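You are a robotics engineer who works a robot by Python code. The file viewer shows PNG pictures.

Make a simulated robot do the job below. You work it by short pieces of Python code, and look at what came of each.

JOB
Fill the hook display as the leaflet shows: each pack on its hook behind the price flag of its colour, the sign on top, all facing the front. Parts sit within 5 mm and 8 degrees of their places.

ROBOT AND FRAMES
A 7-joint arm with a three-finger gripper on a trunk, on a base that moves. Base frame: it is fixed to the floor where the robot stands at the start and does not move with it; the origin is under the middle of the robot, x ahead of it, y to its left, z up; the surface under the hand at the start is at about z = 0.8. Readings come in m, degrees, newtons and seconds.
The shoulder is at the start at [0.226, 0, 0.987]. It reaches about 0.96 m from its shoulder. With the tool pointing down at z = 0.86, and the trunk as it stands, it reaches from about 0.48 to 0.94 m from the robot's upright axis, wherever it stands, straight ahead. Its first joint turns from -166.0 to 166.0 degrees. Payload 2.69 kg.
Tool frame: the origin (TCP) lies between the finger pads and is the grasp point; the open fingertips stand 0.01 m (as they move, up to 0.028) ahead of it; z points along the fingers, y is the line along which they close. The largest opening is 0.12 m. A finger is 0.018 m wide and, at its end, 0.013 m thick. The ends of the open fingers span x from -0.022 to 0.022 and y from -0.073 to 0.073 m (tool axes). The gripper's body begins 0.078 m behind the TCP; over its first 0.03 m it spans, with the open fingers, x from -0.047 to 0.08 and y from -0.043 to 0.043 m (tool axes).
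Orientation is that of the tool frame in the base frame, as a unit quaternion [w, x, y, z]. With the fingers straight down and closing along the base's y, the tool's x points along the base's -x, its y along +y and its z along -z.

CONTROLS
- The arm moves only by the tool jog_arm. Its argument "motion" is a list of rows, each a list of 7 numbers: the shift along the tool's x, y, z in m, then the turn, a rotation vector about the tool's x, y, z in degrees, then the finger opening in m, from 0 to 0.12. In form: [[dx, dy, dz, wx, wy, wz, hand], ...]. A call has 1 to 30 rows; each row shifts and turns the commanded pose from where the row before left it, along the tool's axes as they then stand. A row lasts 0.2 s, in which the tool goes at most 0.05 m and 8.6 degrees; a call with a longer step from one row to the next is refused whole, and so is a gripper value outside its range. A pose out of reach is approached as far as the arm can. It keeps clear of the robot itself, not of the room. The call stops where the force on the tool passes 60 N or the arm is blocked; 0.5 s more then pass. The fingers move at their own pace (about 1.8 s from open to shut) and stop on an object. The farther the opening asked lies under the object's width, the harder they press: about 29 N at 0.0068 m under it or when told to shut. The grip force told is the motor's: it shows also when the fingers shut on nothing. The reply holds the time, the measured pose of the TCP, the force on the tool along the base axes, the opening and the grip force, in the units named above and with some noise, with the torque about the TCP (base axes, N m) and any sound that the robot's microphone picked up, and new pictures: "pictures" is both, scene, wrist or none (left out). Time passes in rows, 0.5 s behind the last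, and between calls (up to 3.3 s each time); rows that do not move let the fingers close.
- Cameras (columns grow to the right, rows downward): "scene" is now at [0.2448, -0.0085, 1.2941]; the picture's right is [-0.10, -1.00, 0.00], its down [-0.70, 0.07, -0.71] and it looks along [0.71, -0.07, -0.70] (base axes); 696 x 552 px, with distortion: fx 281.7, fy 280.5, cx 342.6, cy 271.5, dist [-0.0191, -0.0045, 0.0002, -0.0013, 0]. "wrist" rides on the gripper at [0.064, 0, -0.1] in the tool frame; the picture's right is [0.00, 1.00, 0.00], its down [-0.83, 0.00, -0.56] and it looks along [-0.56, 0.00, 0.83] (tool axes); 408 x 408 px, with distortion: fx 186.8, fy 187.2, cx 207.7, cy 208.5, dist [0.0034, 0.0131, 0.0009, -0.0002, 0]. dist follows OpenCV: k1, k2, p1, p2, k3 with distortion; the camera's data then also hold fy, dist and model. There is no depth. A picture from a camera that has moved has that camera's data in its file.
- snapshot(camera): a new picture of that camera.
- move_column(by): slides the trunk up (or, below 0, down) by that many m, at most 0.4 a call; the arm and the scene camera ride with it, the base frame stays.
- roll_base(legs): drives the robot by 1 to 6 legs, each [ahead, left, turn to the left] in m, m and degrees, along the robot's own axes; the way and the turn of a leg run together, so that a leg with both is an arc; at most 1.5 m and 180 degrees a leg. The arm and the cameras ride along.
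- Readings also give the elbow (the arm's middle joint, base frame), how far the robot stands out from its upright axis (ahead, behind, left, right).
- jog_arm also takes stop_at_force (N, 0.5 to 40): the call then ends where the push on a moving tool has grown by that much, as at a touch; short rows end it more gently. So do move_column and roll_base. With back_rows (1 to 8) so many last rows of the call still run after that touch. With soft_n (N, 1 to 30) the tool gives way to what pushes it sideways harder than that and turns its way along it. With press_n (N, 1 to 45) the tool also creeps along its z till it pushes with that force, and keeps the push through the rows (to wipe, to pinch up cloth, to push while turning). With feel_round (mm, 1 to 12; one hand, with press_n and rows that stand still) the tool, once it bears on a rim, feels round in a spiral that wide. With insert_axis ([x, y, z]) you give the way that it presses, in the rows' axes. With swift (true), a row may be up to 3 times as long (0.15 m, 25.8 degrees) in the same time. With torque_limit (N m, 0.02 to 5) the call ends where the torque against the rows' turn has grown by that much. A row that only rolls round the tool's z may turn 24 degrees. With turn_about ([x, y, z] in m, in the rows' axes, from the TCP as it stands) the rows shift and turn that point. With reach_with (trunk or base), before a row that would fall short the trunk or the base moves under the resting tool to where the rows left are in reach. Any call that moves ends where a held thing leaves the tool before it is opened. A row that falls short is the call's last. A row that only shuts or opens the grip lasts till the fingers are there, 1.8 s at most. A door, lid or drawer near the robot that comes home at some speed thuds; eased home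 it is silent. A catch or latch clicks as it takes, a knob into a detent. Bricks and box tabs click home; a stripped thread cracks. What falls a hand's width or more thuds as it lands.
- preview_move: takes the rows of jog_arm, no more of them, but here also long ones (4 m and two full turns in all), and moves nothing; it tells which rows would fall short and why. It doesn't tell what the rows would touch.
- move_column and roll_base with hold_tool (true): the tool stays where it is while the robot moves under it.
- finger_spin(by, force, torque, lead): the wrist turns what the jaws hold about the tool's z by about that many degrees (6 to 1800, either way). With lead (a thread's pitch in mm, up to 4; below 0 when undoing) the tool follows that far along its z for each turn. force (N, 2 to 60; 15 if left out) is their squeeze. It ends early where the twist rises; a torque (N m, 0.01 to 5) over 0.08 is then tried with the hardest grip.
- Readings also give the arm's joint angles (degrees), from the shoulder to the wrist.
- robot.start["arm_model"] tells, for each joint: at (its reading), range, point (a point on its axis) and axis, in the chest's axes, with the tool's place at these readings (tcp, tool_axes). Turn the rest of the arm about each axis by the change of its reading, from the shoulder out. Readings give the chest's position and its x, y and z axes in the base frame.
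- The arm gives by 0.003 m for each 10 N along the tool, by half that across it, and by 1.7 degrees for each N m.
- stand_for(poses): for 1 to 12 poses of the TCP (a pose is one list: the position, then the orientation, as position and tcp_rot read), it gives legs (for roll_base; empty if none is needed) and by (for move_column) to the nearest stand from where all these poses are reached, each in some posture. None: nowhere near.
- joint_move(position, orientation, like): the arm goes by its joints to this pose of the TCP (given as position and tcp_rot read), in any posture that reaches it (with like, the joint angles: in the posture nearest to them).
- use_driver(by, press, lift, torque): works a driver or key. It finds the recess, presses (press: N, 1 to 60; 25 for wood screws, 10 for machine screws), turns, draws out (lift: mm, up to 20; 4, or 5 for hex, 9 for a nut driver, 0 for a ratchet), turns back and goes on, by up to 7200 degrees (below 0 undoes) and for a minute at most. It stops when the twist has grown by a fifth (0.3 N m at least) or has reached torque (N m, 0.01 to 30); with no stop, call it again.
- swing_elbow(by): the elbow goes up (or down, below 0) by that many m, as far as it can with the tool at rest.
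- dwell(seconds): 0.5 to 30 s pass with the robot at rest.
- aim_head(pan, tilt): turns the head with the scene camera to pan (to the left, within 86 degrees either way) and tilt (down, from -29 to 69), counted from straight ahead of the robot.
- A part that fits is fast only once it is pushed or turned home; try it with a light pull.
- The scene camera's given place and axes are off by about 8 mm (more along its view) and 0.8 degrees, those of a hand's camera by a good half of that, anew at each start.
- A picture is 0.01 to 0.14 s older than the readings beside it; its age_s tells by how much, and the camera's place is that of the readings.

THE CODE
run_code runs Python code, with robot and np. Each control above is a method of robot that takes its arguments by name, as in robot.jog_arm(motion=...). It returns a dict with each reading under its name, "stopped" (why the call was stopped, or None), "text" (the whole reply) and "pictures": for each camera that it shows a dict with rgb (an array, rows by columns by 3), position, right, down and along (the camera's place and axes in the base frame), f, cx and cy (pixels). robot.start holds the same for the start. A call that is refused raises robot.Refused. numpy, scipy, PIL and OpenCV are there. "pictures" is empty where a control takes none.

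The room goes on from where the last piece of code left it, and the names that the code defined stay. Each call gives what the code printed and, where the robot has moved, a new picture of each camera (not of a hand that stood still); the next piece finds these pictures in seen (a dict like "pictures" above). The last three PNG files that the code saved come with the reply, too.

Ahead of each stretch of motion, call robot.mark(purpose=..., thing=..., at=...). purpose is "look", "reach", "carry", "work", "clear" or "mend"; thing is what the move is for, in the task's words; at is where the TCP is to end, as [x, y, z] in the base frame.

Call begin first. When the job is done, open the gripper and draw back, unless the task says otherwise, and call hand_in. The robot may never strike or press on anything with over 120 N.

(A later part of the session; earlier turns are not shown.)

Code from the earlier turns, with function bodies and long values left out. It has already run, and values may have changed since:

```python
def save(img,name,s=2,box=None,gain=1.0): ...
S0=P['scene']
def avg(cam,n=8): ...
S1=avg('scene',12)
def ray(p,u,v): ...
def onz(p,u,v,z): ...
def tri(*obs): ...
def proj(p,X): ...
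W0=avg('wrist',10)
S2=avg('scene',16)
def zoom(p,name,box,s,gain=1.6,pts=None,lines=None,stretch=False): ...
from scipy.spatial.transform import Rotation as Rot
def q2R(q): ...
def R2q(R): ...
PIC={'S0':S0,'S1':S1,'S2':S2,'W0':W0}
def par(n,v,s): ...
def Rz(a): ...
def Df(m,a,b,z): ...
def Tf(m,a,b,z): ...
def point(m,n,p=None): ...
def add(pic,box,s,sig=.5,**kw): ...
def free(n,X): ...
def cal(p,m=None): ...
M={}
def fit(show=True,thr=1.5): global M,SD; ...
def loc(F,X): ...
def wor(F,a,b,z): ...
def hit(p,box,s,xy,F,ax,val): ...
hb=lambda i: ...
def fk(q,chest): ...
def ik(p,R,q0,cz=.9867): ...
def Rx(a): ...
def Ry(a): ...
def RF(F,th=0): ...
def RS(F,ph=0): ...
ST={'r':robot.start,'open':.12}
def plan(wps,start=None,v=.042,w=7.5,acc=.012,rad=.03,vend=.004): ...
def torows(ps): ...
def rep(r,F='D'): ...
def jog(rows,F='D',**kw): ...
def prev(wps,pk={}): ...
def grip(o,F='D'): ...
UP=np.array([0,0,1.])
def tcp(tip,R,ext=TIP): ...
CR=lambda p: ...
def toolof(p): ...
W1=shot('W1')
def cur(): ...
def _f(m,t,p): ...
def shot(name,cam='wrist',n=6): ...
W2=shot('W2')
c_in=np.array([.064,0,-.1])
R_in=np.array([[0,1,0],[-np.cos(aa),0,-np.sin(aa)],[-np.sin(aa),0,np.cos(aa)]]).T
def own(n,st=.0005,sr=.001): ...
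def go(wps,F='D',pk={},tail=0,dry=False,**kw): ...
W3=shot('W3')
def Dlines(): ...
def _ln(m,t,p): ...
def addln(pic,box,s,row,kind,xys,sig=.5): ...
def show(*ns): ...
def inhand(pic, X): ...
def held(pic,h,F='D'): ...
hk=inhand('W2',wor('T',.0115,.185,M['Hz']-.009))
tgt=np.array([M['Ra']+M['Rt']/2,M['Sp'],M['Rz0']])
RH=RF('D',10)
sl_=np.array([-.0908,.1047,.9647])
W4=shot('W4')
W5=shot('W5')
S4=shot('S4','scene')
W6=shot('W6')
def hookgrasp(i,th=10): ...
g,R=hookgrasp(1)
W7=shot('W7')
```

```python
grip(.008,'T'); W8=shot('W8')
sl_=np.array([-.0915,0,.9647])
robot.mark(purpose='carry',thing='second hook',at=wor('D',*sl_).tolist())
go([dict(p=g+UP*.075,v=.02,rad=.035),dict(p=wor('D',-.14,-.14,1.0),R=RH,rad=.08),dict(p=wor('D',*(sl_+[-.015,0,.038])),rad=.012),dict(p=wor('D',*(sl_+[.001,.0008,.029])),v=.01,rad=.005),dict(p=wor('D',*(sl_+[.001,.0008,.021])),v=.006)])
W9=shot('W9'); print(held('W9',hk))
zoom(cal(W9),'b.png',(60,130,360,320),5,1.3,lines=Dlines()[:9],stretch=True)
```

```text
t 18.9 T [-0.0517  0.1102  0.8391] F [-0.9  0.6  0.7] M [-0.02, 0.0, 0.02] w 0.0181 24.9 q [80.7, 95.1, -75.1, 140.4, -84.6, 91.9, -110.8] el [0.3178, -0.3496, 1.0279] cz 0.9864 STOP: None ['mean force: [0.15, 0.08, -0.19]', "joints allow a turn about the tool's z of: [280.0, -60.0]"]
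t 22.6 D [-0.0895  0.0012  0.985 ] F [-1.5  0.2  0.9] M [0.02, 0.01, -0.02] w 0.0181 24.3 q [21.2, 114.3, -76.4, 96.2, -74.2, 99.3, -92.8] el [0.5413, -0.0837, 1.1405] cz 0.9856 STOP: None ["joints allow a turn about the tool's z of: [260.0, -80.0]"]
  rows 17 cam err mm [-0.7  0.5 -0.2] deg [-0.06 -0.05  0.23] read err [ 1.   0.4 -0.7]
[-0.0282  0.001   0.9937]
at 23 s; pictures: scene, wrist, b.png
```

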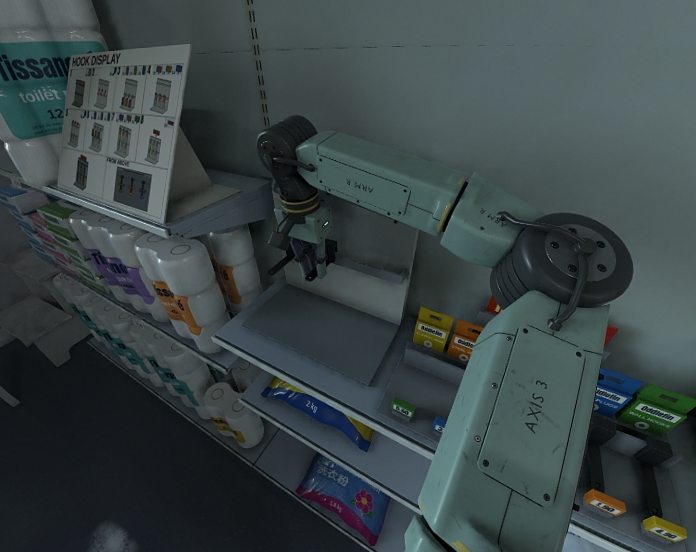

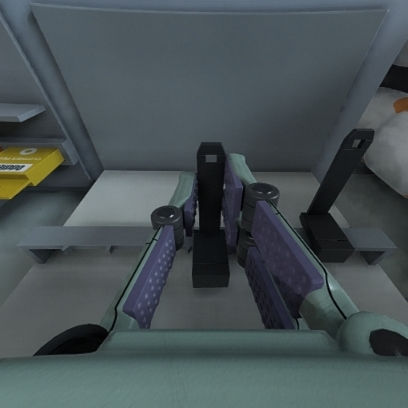

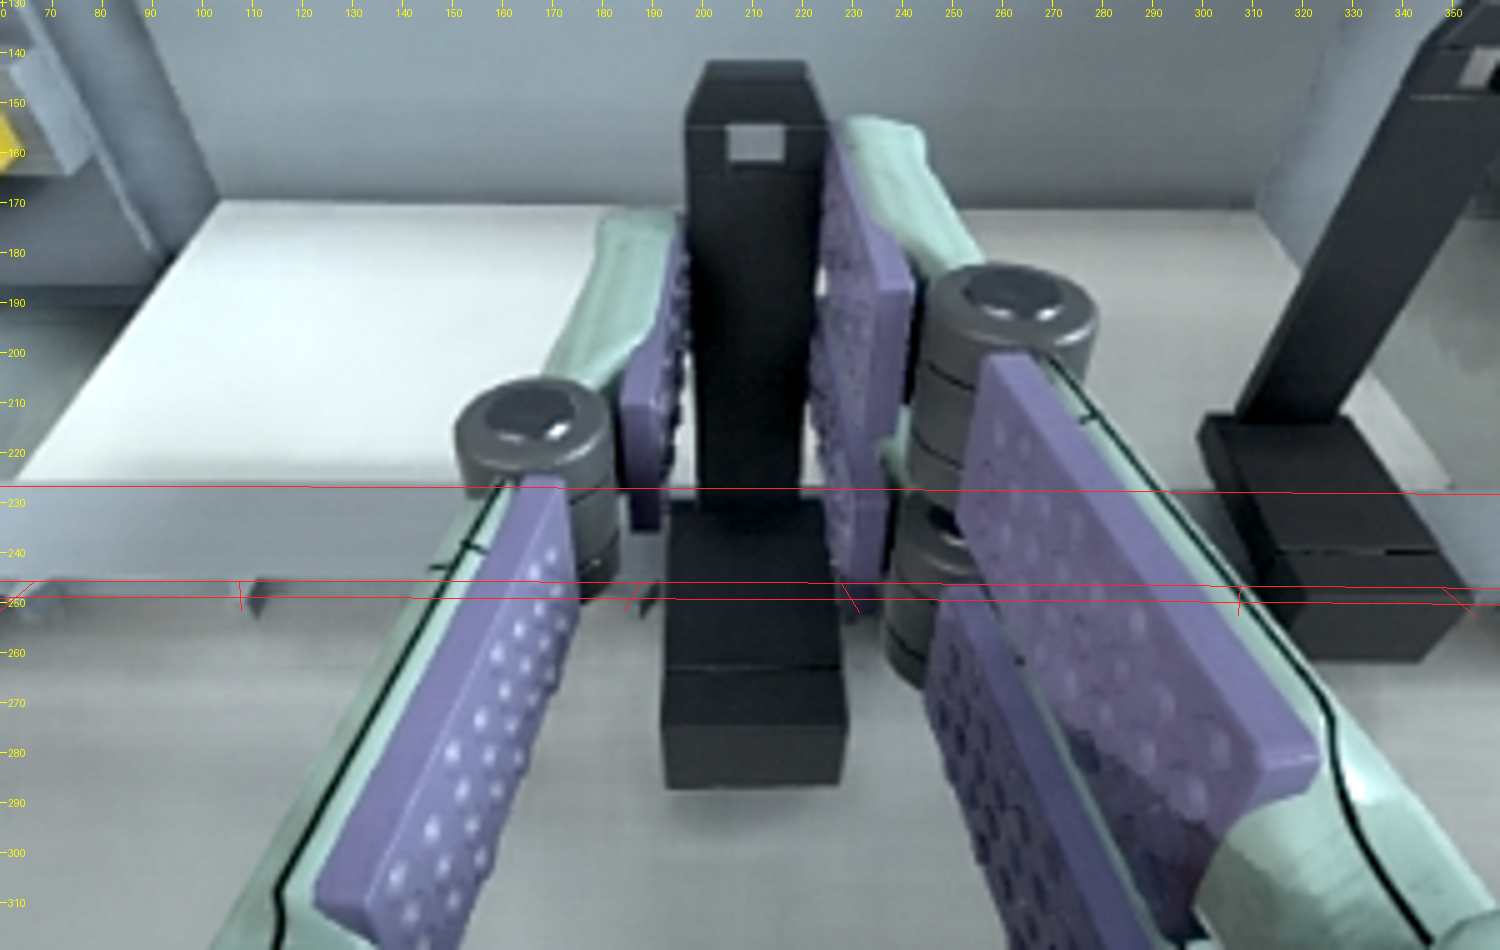

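```python
go([dict(p=wor('D',*(sl_+[.0007,0,-.0012])))],pk=dict(v=.0035,vend=.002),stop_at_force=3,tail=2)
W10=shot('W10'); print(held('W10',hk))
zoom(cal(W10),'b.png',(130,130,400,320),5,1.3,lines=Dlines()[:9],stretch=True)
```

```text
t 24.6 D [-0.0904 -0.0014  0.9652] F [ 0.4 -0.1 -0.1] M [0.01, 0.05, 0.04] w 0.0181 24.2 q [21.9, 112.8, -77.6, 98.6, -75.5, 97.6, -91.7] el [0.5476, -0.0905, 1.1335] cz 0.9856 STOP: None ['mean force: [0.58, -0.23, -0.37]', "joints allow a turn about the tool's z of: [260.0, -80.0]"]
  rows 9 cam err mm [0.  0.  1.2] deg [ 0.08 -0.03  0.29] read err [ 0.4 -1.4  1.7]
[-0.0278 -0.0002  0.9728]
at 25 s; pictures: scene, wrist, b.png
```

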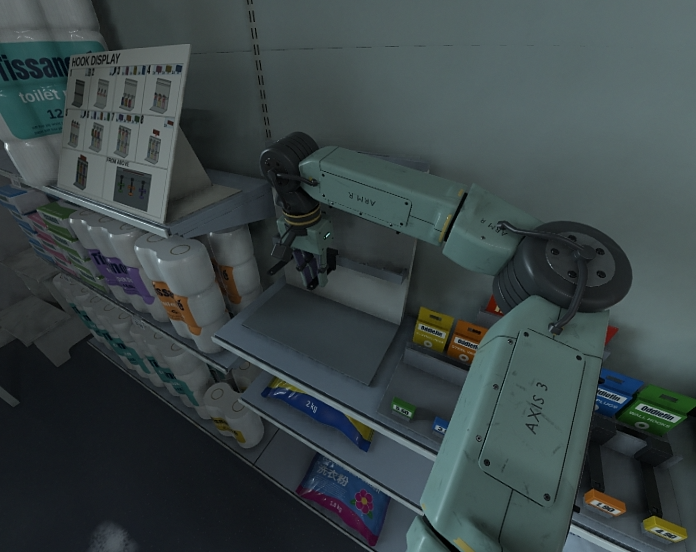

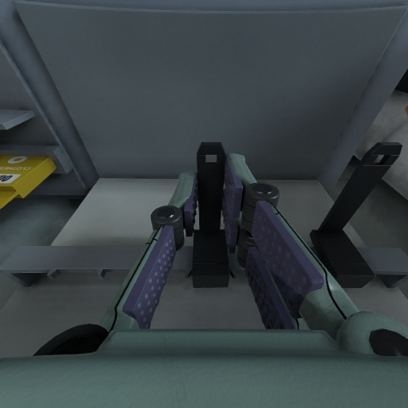

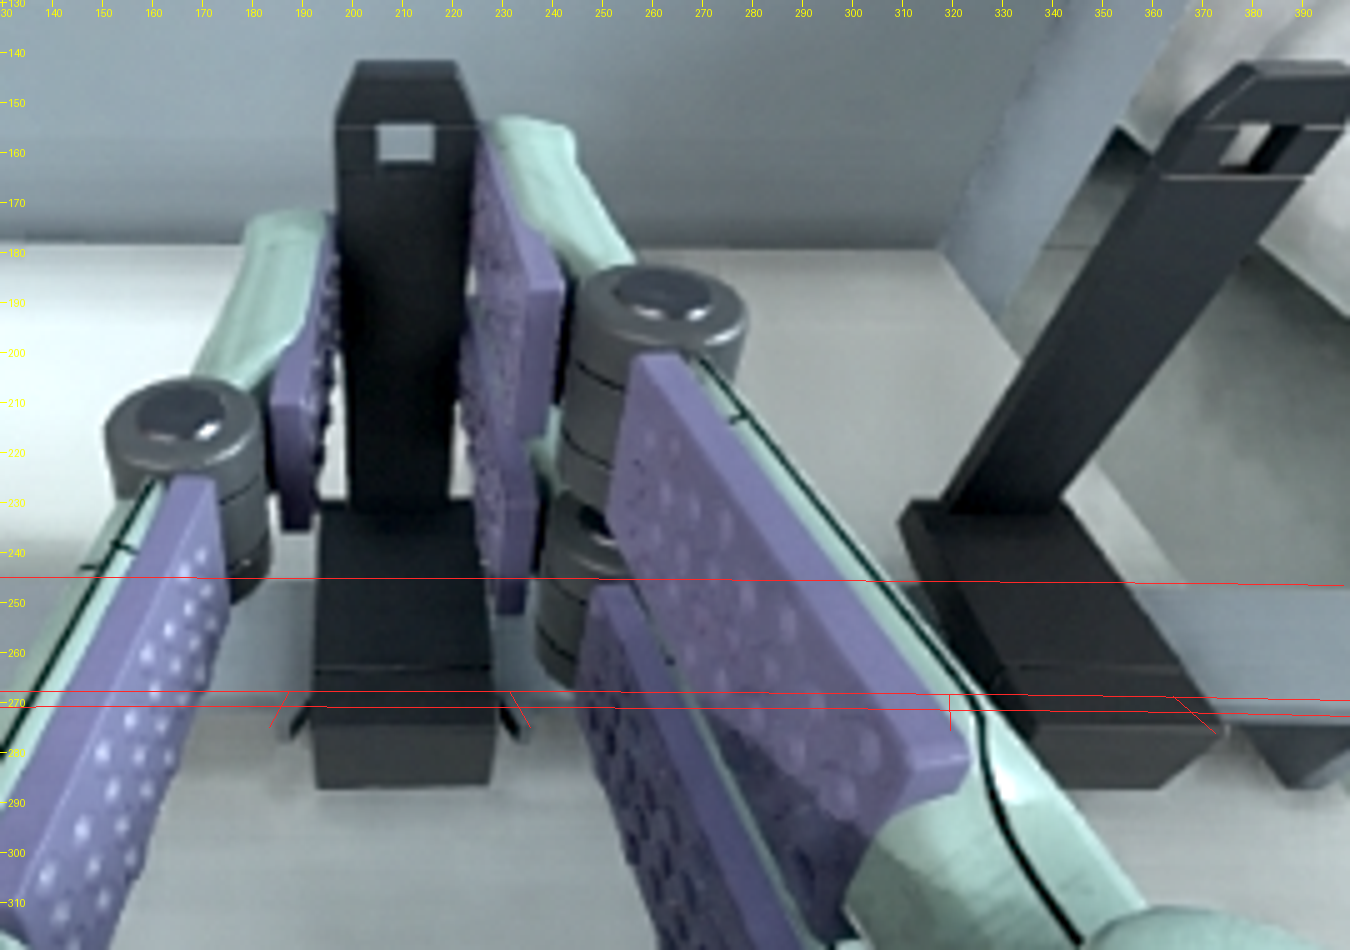

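```python
robot.mark(purpose='clear',thing='second hook',at=wor('D',-.11,0,.995).tolist())
grip(.036)
W11=shot('W11'); zoom(cal(W11),'a.png',(130,130,408,300),5,1.3,stretch=True)
g,R=hookgrasp(2); g=g+Rz(M['Tyaw'])@[.001,.0008,0]
robot.mark(purpose='reach',thing='third hook',at=g.tolist())
go([dict(p=wor('D',-.105,0,1.0),v=.02,rad=.015),dict(p=wor('D',-.15,-.17,.975),rad=.08),dict(p=g+UP*.07,R=R,rad=.04),dict(p=g,v=.02)],'T')
W12=shot('W12'); e=loc('T',W12['tp'])-loc('T',hookgrasp(2)[0]); print(e)
assert np.abs(e).max()<.0025
r=grip(.008,'T'); assert .016<r['gripper_width']<.02
W13=shot('W13'); hk2=inhand('W13',wor('T',.0115,held('W13',hk,'T')[1],M['Hz']-.009)); print(hk2-hk,held('W13',hk,'T'))
sl_=np.array([-.0912,-M['Sp'],.9647])+[e[0]*.7,0,0]
robot.mark(purpose='carry',thing='third hook',at=wor('D',*sl_).tolist())
go([dict(p=g+UP*.075,v=.02,rad=.035),dict(p=wor('D',-.145,-.21,1.0),R=RH,rad=.08),dict(p=wor('D',*(sl_+[-.015,0,.038])),rad=.012),dict(p=wor('D',*(sl_+[.0005,.0003,.029])),v=.01,rad=.005),dict(p=wor('D',*(sl_+[.0005,.0003,.021])),v=.006)])
W14=shot('W14'); print(held('W14',hk),held('W14',hk2))
zoom(cal(W14),'b.png',(60,130,360,320),5,1.3,lines=Dlines()[:9],stretch=True)
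```

```text
t 25.4 D [-0.0904 -0.0014  0.9652] F [ 0.4 -0.  -0.1] M [-0.01, 0.0, 0.04] w 0.0363 0.0 q [21.9, 112.8, -77.7, 98.6, -75.5, 97.6, -91.8] el [0.5476, -0.0905, 1.1335] cz 0.9856 STOP: None ['mean force: [0.42, -0.02, -0.28]', "joints allow a turn about the tool's z of: [260.0, -80.0]"]
t 29.2 T [-0.0496  0.0371  0.8397] F [0.8 0.  0.5] M [-0.01, 0.03, -0.03] w 0.0363 0.0 q [92.7, 93.4, -74.7, 138.3, -84.5, 91.8, -125.0] el [0.2445, -0.3596, 1.0155] cz 0.9859 STOP: None ["joints allow a turn about the tool's z of: [290.0, -40.0]"]
  rows 17 cam err mm [-2.4 -0.6  1.7] deg [-0.03 -0.16  0.43] read err [-0.2 -1.   0.6]
[-0.0014  0.0002  0.0017]
t 30.2 T [-0.0496  0.0372  0.8393] F [-0.5 -0.1  0.5] M [0.03, -0.02, -0.07] w 0.0183 25.2 q [92.7, 93.3, -74.7, 138.3, -84.5, 91.8, -125.0] el [0.2418, -0.3591, 1.0143] cz 0.9859 STOP: None ['mean force: [0.3, 0.15, 0.04]', "joints allow a turn about the tool's z of: [290.0, -40.0]"]
[ 0.     -0.0009  0.0013] [0.0113 0.0376 0.8486]
t 33.9 D [-0.0931 -0.1044  0.9857] F [-0.9  0.5  0.1] M [-0.02, 0.0, 0.01] w 0.0183 25.0 q [40.2, 115.0, -71.1, 108.8, -70.1, 96.8, -97.6] el [0.4949, -0.1801, 1.1467] cz 0.9867 STOP: None ["joints allow a turn about the tool's z of: [270.0, -70.0]"]
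  rows 16 cam err mm [-1.4 -0.3 -0.4] deg [ 0.08 -0.13  0.26] read err [-1.5 -0.1  0. ]
[-0.0301 -0.1049  0.9935] [-0.0299 -0.1048  0.992 ]
at 34 s; pictures: scene, wrist, a.png, b.png
```

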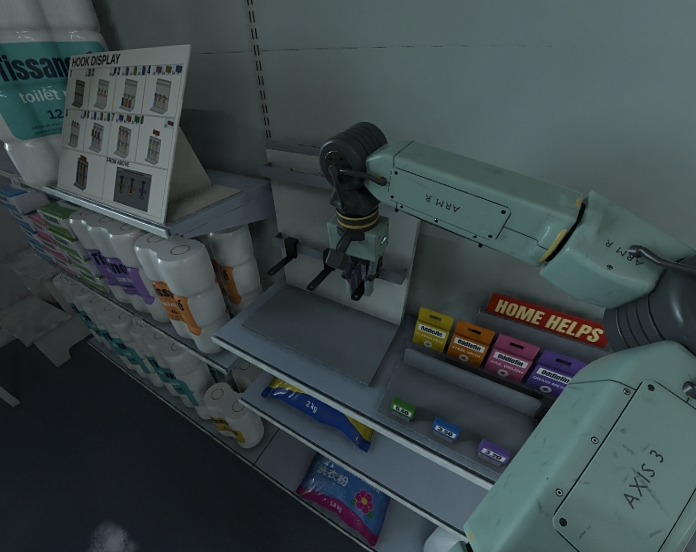

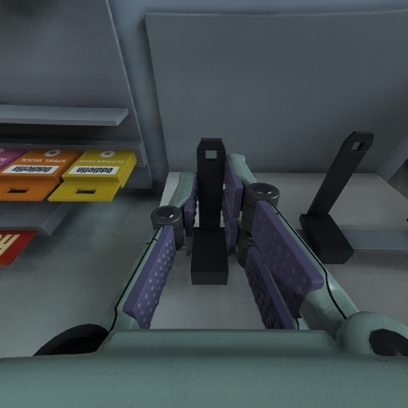

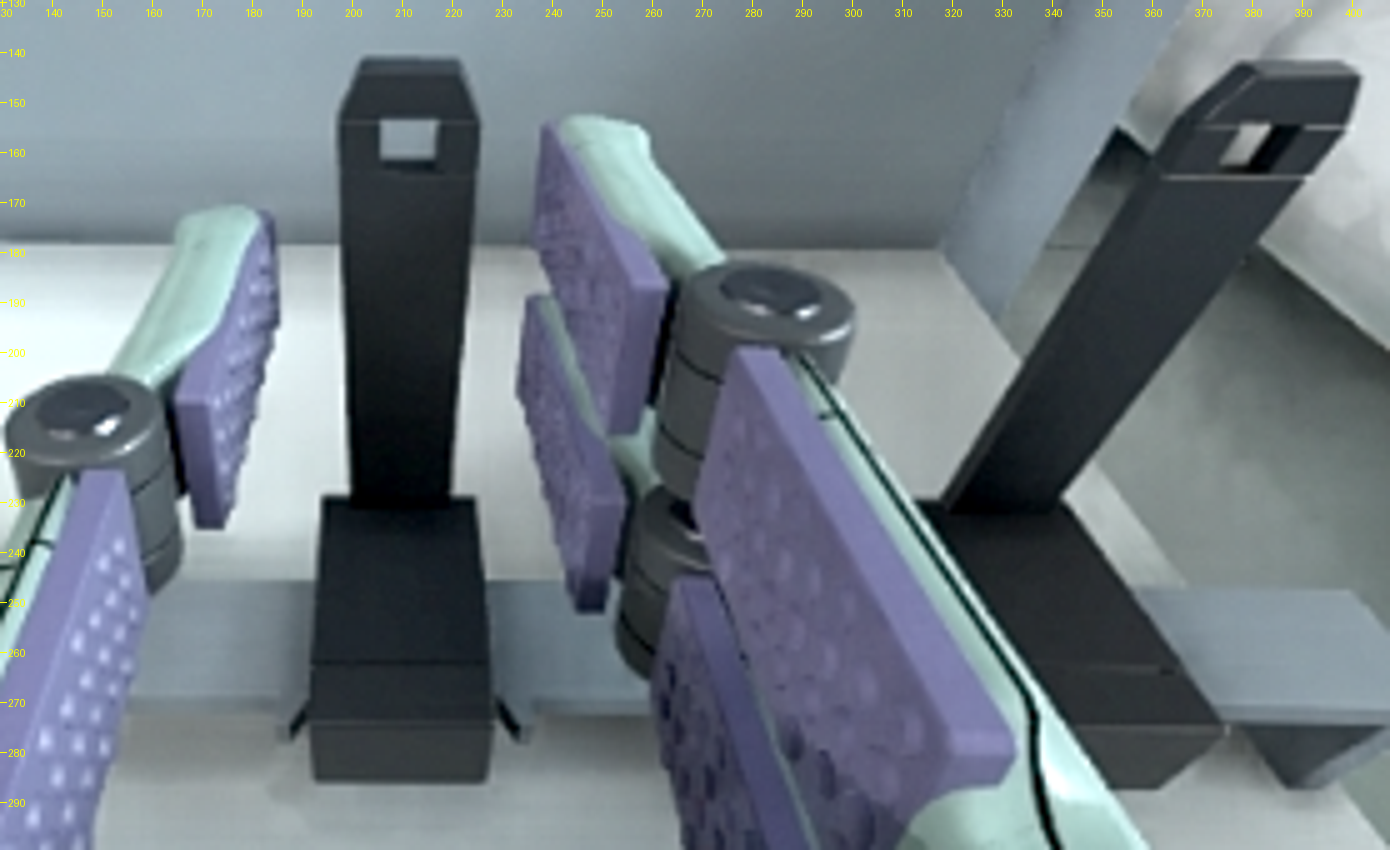

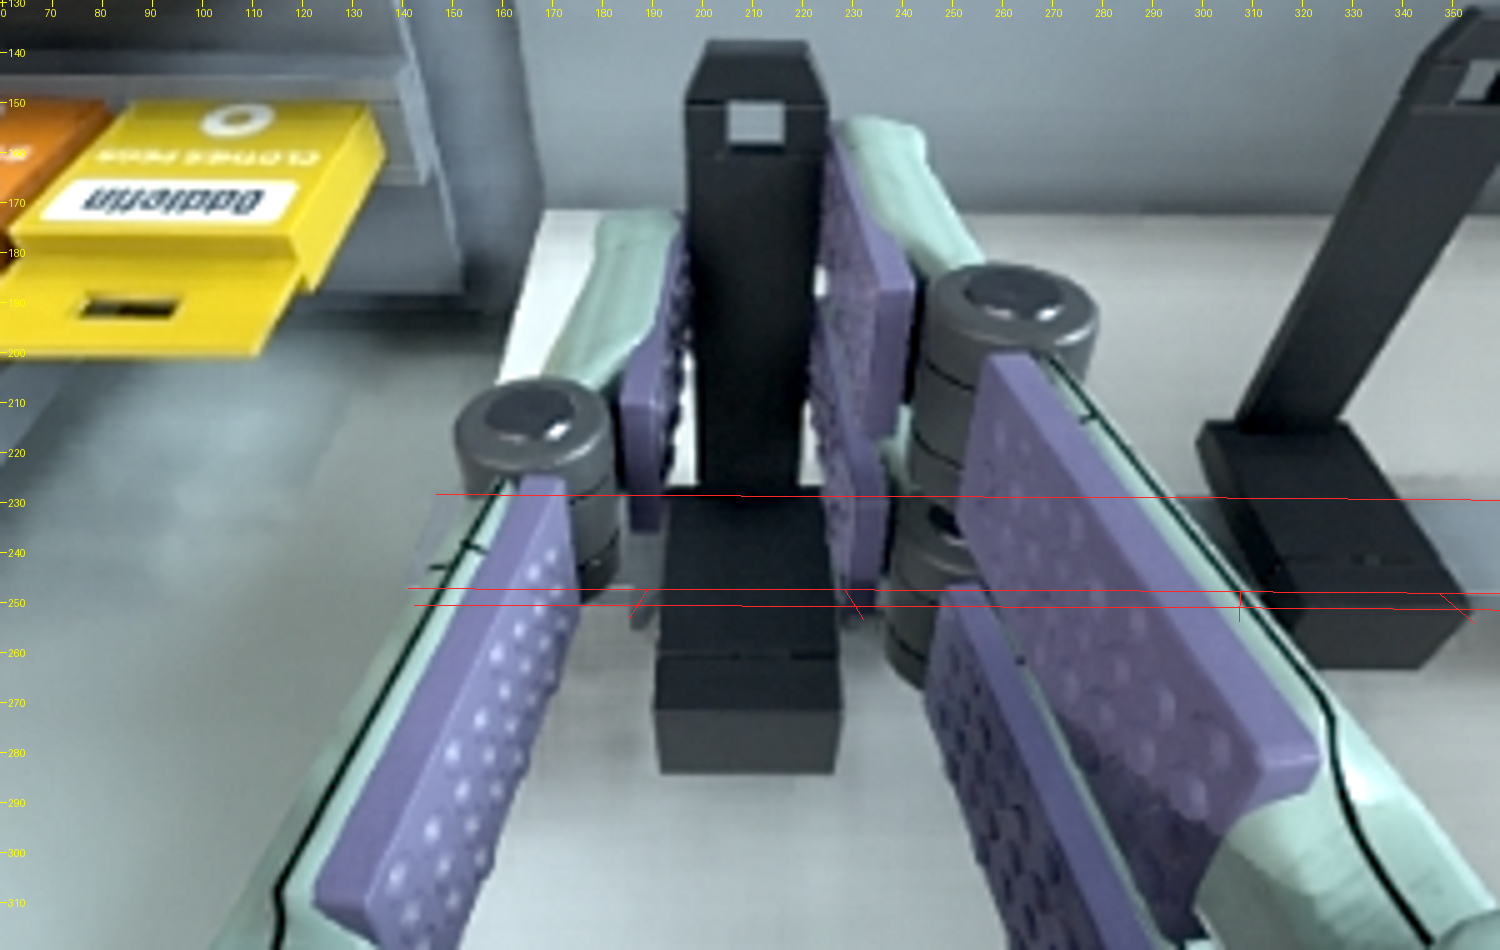

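```python
go([dict(p=wor('D',*(sl_+[.0038,.0006,.019])),rad=.001),dict(p=wor('D',*(sl_+[.0034,.0006,-.0005])))],pk=dict(v=.003,vend=.002),stop_at_force=3,tail=2)
W15=shot('W15'); print(held('W15',hk))
zoom(cal(W15),'b.png',(130,130,400,320),5,1.3,lines=Dlines()[:9],stretch=True)
zoom(cal(W14),'a.png',(0,100,170,280),7,1.3,stretch=True,pts=[point(M,n) for n in('pack_0_l','pack_0_r','pack_1_l','slot_0','slot_1','ring_0','ring_1','sign_tl','sign_bl')])
```

```text
t 36.0 D [-0.0892 -0.1044  0.9658] F [-0.6 -0.4  0. ] M [-0.02, 0.0, 0.03] w 0.0183 25.5 q [40.2, 113.6, -73.1, 110.3, -71.9, 95.2, -97.1] el [0.4989, -0.183, 1.1399] cz 0.9867 STOP: None ['mean force: [-0.39, 0.29, -0.03]', "joints allow a turn about the tool's z of: [270.0, -70.0]"]
  rows 10 cam err mm [-1.5 -0.1 -1.2] deg [-0.06 -0.09  0.26] read err [-0.4 -0.4  1.6]
[-0.0274 -0.1044  0.9711]
at 36 s; pictures: scene, wrist, b.png, a.png
```

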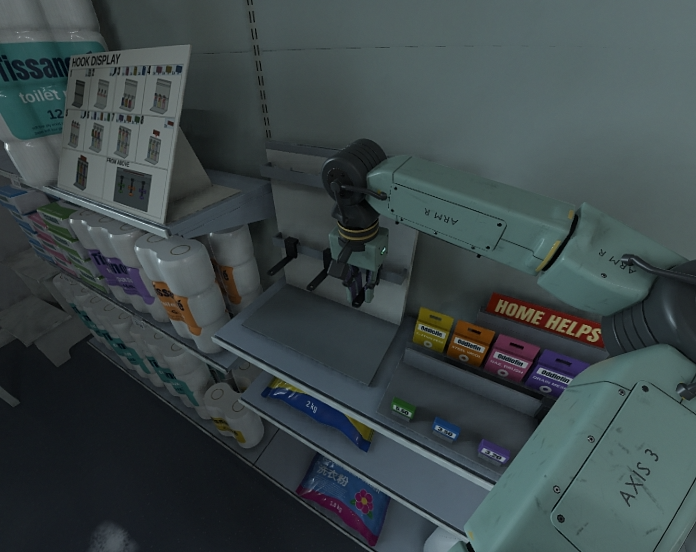

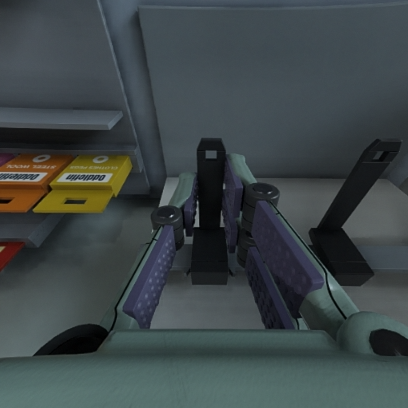

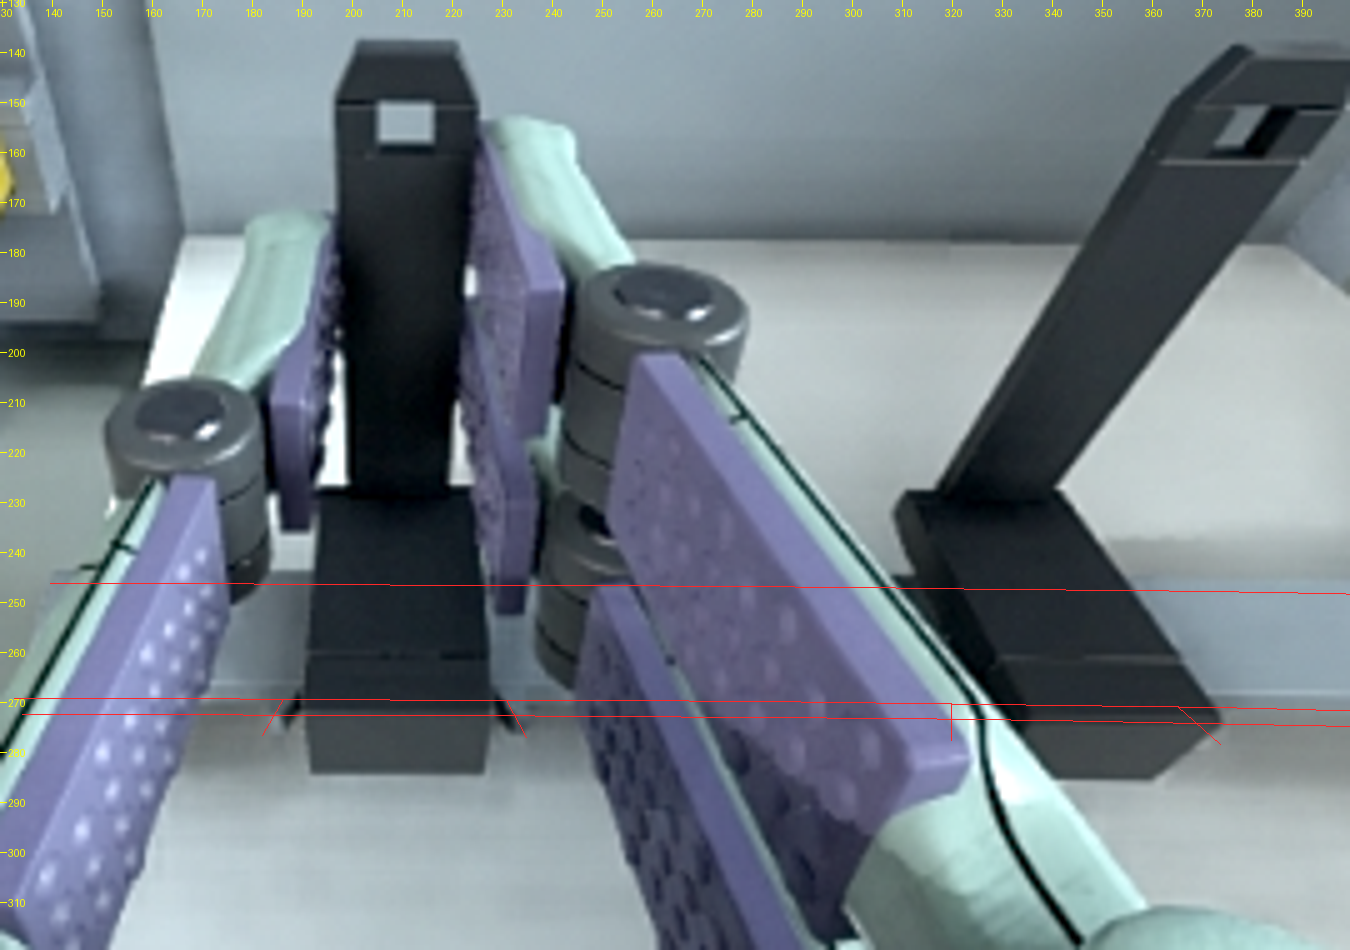

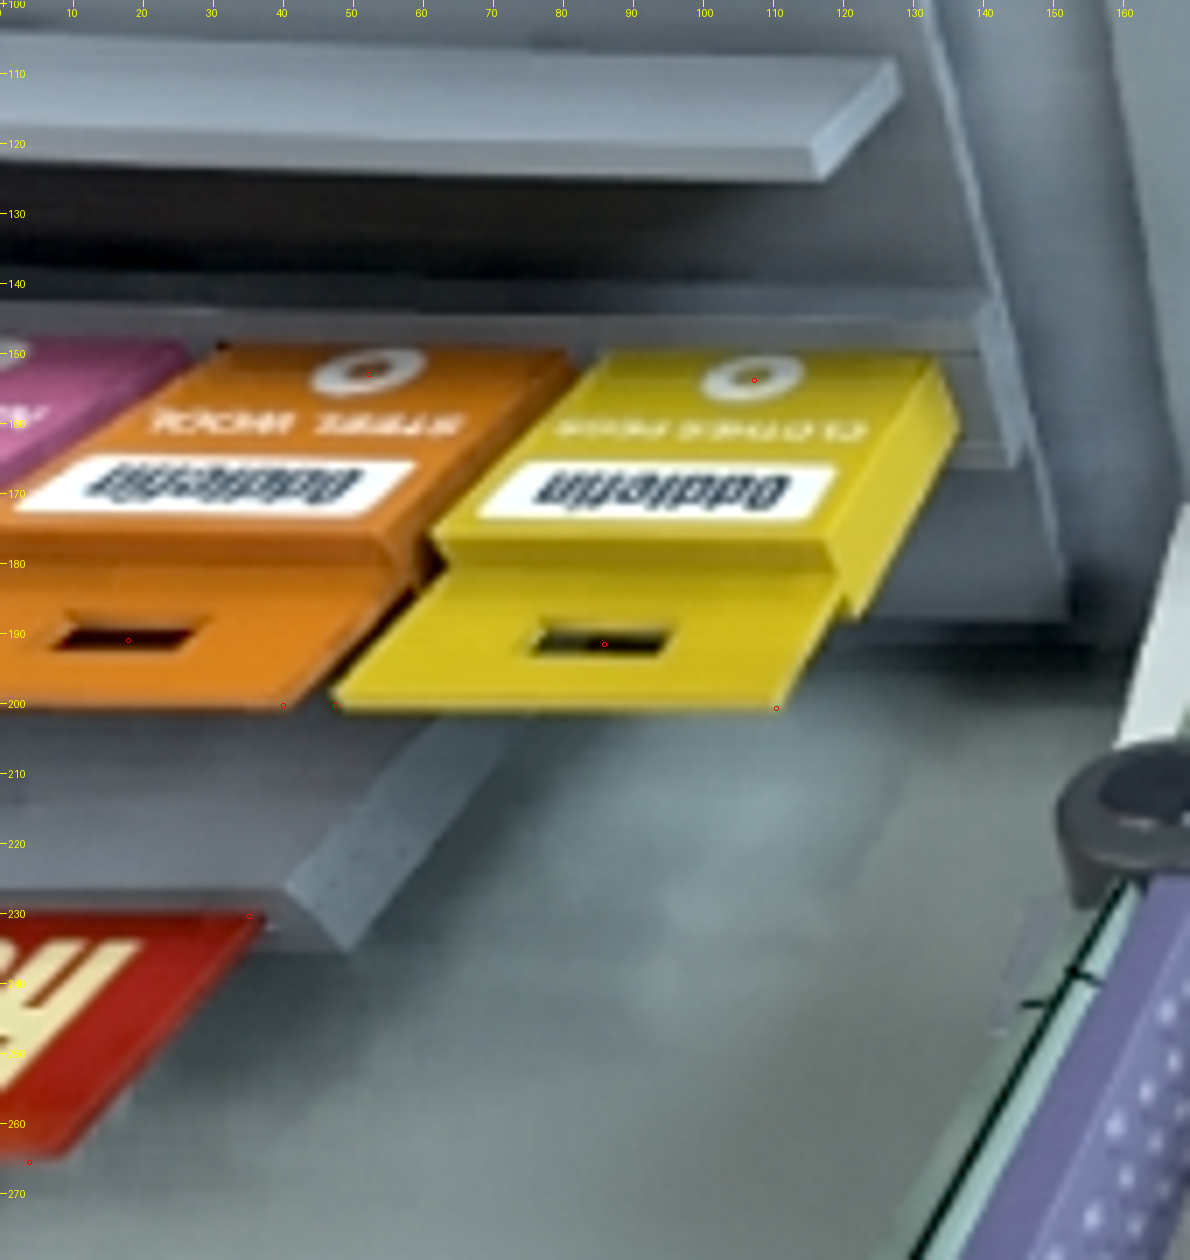

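```python
robot.mark(purpose='clear',thing='third hook',at=wor('D',-.11,-.105,.995).tolist())
grip(.036)
def setpose(p,tp,tR):
    p['tp'],p['tR']=tp,tR; p['position']=tp+tR@c_in; p['right'],p['down'],p['along']=(tR@R_in).T
RB=Rot.from_rotvec(np.radians([0.05,0.08,0.27])).as_matrix()   # steady bias of the camera's given axes, tool axes
for k,d in dict(W3=(1.6,.7,.2),W4=(.6,0,-.5),W5=(.7,-.7,-1.1),W6=(.7,-.7,-1.1),W7=(.5,.2,1.2),W9=(1.7,-.1,-.5),W10=(.4,-1.4,.5),W11=(.4,-1.4,.5),W12=(2.2,-.4,-1.1),W14=(-.1,.2,.4),W15=(1.1,-.3,2.8)).items():
    PIC[k]['read']=PIC[k]['tp']+Rz(M['Dyaw'])@np.array(d)/1000
W0['read']=np.array(robot.start['position']); W1['read']=np.array([.5742,.0143,.8808]); W2['read']=np.array([.5951,-.1724,0])+Rz(-.1519)@[-.0503,.1842,.8399]
for k,p in PIC.items():
    if 'read' in p:
        p['camtp']=p['tp']-p['tR']@[.0009,0,0]; setpose(p,.7*p['read']+.3*p['camtp'],p['tR']@RB)
def shot(name,cam='wrist',n=6):
    ps=[robot.snapshot(camera=cam)['pictures'][cam] for _ in range(n)]
    p=dict(ps[-1]); p['rgb']=np.mean([q['rgb'].astype(float) for q in ps],0)
    p['cam']=cam[0]; p['w']=ST['r']['gripper_width']; PIC[name]=p; p['read']=np.array(ST['r']['position']); p['cmd']=ST['cmd']
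    if cam=='wrist':
        tp,tR=toolof(p); p['camtp']=tp-tR@[.0009,0,0]; setpose(p,.7*p['read']+.3*p['camtp'],tR@RB)
    return p
W16=shot('W16')
zoom(W16,'a.png',(130,125,408,300),5,1.3,stretch=True)
zoom(W16,'b.png',(0,0,200,280),5,1.3,stretch=True)
zoom(W9,'c.png',(0,0,408,280),4,1.3,stretch=True)
for n,a,b in [('shelf corner',(318,245),(168,231)),('leaflet tr',(377,95),(191,45)),('leaflet br',(316,240),(164,223))]:
    X,e=tri((cal(S1),*a),(cal(S2),*b)); print(n,loc('D',X),e)
for xy in [(990,808),(1224,705)]: print([hit(W3,(0,0),3,xy,'D',1,b) for b in(.19,.21,.23)])
for xy in [(822,500),(822,435),(655,510)]: print([hit(S1,(0,0),2,xy,'D',1,b) for b in(.19,.21,.23)])
print('wall',hit(W3,(0,0),3,(850,470),'D',2,.8),hit(W14,(0,100),7,(1120,655),'D',2,.8),'shelf end',hit(W3,(0,0),3,(860,300),'D',2,.8))
print('basket',hit(S0,(400,210),8,(990,550),'T',2,.8),hit(S0,(400,210),8,(1200,985),'T',2,.8),[hit(S0,(400,210),8,(1095,222),'T',1,b) for b in(-.29,-.31)])
```

```text
t 36.8 D [-0.0892 -0.1044  0.9658] F [ 0.9  0.1 -0.1] M [0.02, 0.0, 0.03] w 0.0362 0.1 q [40.2, 113.6, -73.1, 110.3, -71.9, 95.2, -97.1] el [0.4989, -0.183, 1.1399] cz 0.9867 STOP: None ['mean force: [0.18, 0.29, -0.08]', "joints allow a turn about the tool's z of: [270.0, -70.0]"]
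shelf corner [-0.2308  0.2138  1.0743] [0.0024, 0.0024]
leaflet tr [-0.0756  0.2272  1.3423] [0.0002, 0.0002]
leaflet br [-0.2267  0.2261  1.0827] [0.0001, 0.0001]
[array([-0.0507,  0.19  ,  1.0189]), array([-0.0227,  0.21  ,  1.0035]), array([0.0053, 0.23  , 0.9881])]
[array([-0.1095,  0.19  ,  1.034 ]), array([-0.0947,  0.21  ,  1.0221]), array([-0.0799,  0.23  ,  1.0101])]
[array([0.0344, 0.19  , 0.9988]), array([0.0593, 0.21  , 0.9837]), array([0.0842, 0.23  , 0.9687])]
[array([0.0185, 0.19  , 1.0908]), array([0.0427, 0.21  , 1.0801]), array([0.0668, 0.23  , 1.0693])]
[array([-0.2243,  0.19  ,  1.0628]), array([-0.2114,  0.21  ,  1.0507]), array([-0.1986,  0.23  ,  1.0386])]
wall [-0.0236  0.2279  0.8   ] [ 0.0485 -0.1939  0.8   ] shelf end [-0.1073  0.2083  0.8   ]
basket [ 0.1307 -0.3025  0.8   ] [-0.0249 -0.2963  0.8   ] [array([ 0.1504, -0.29  ,  0.911 ]), array([ 0.176 , -0.31  ,  0.8918])]
at 37 s; pictures: scene, wrist, a.png, b.png, c.png
```

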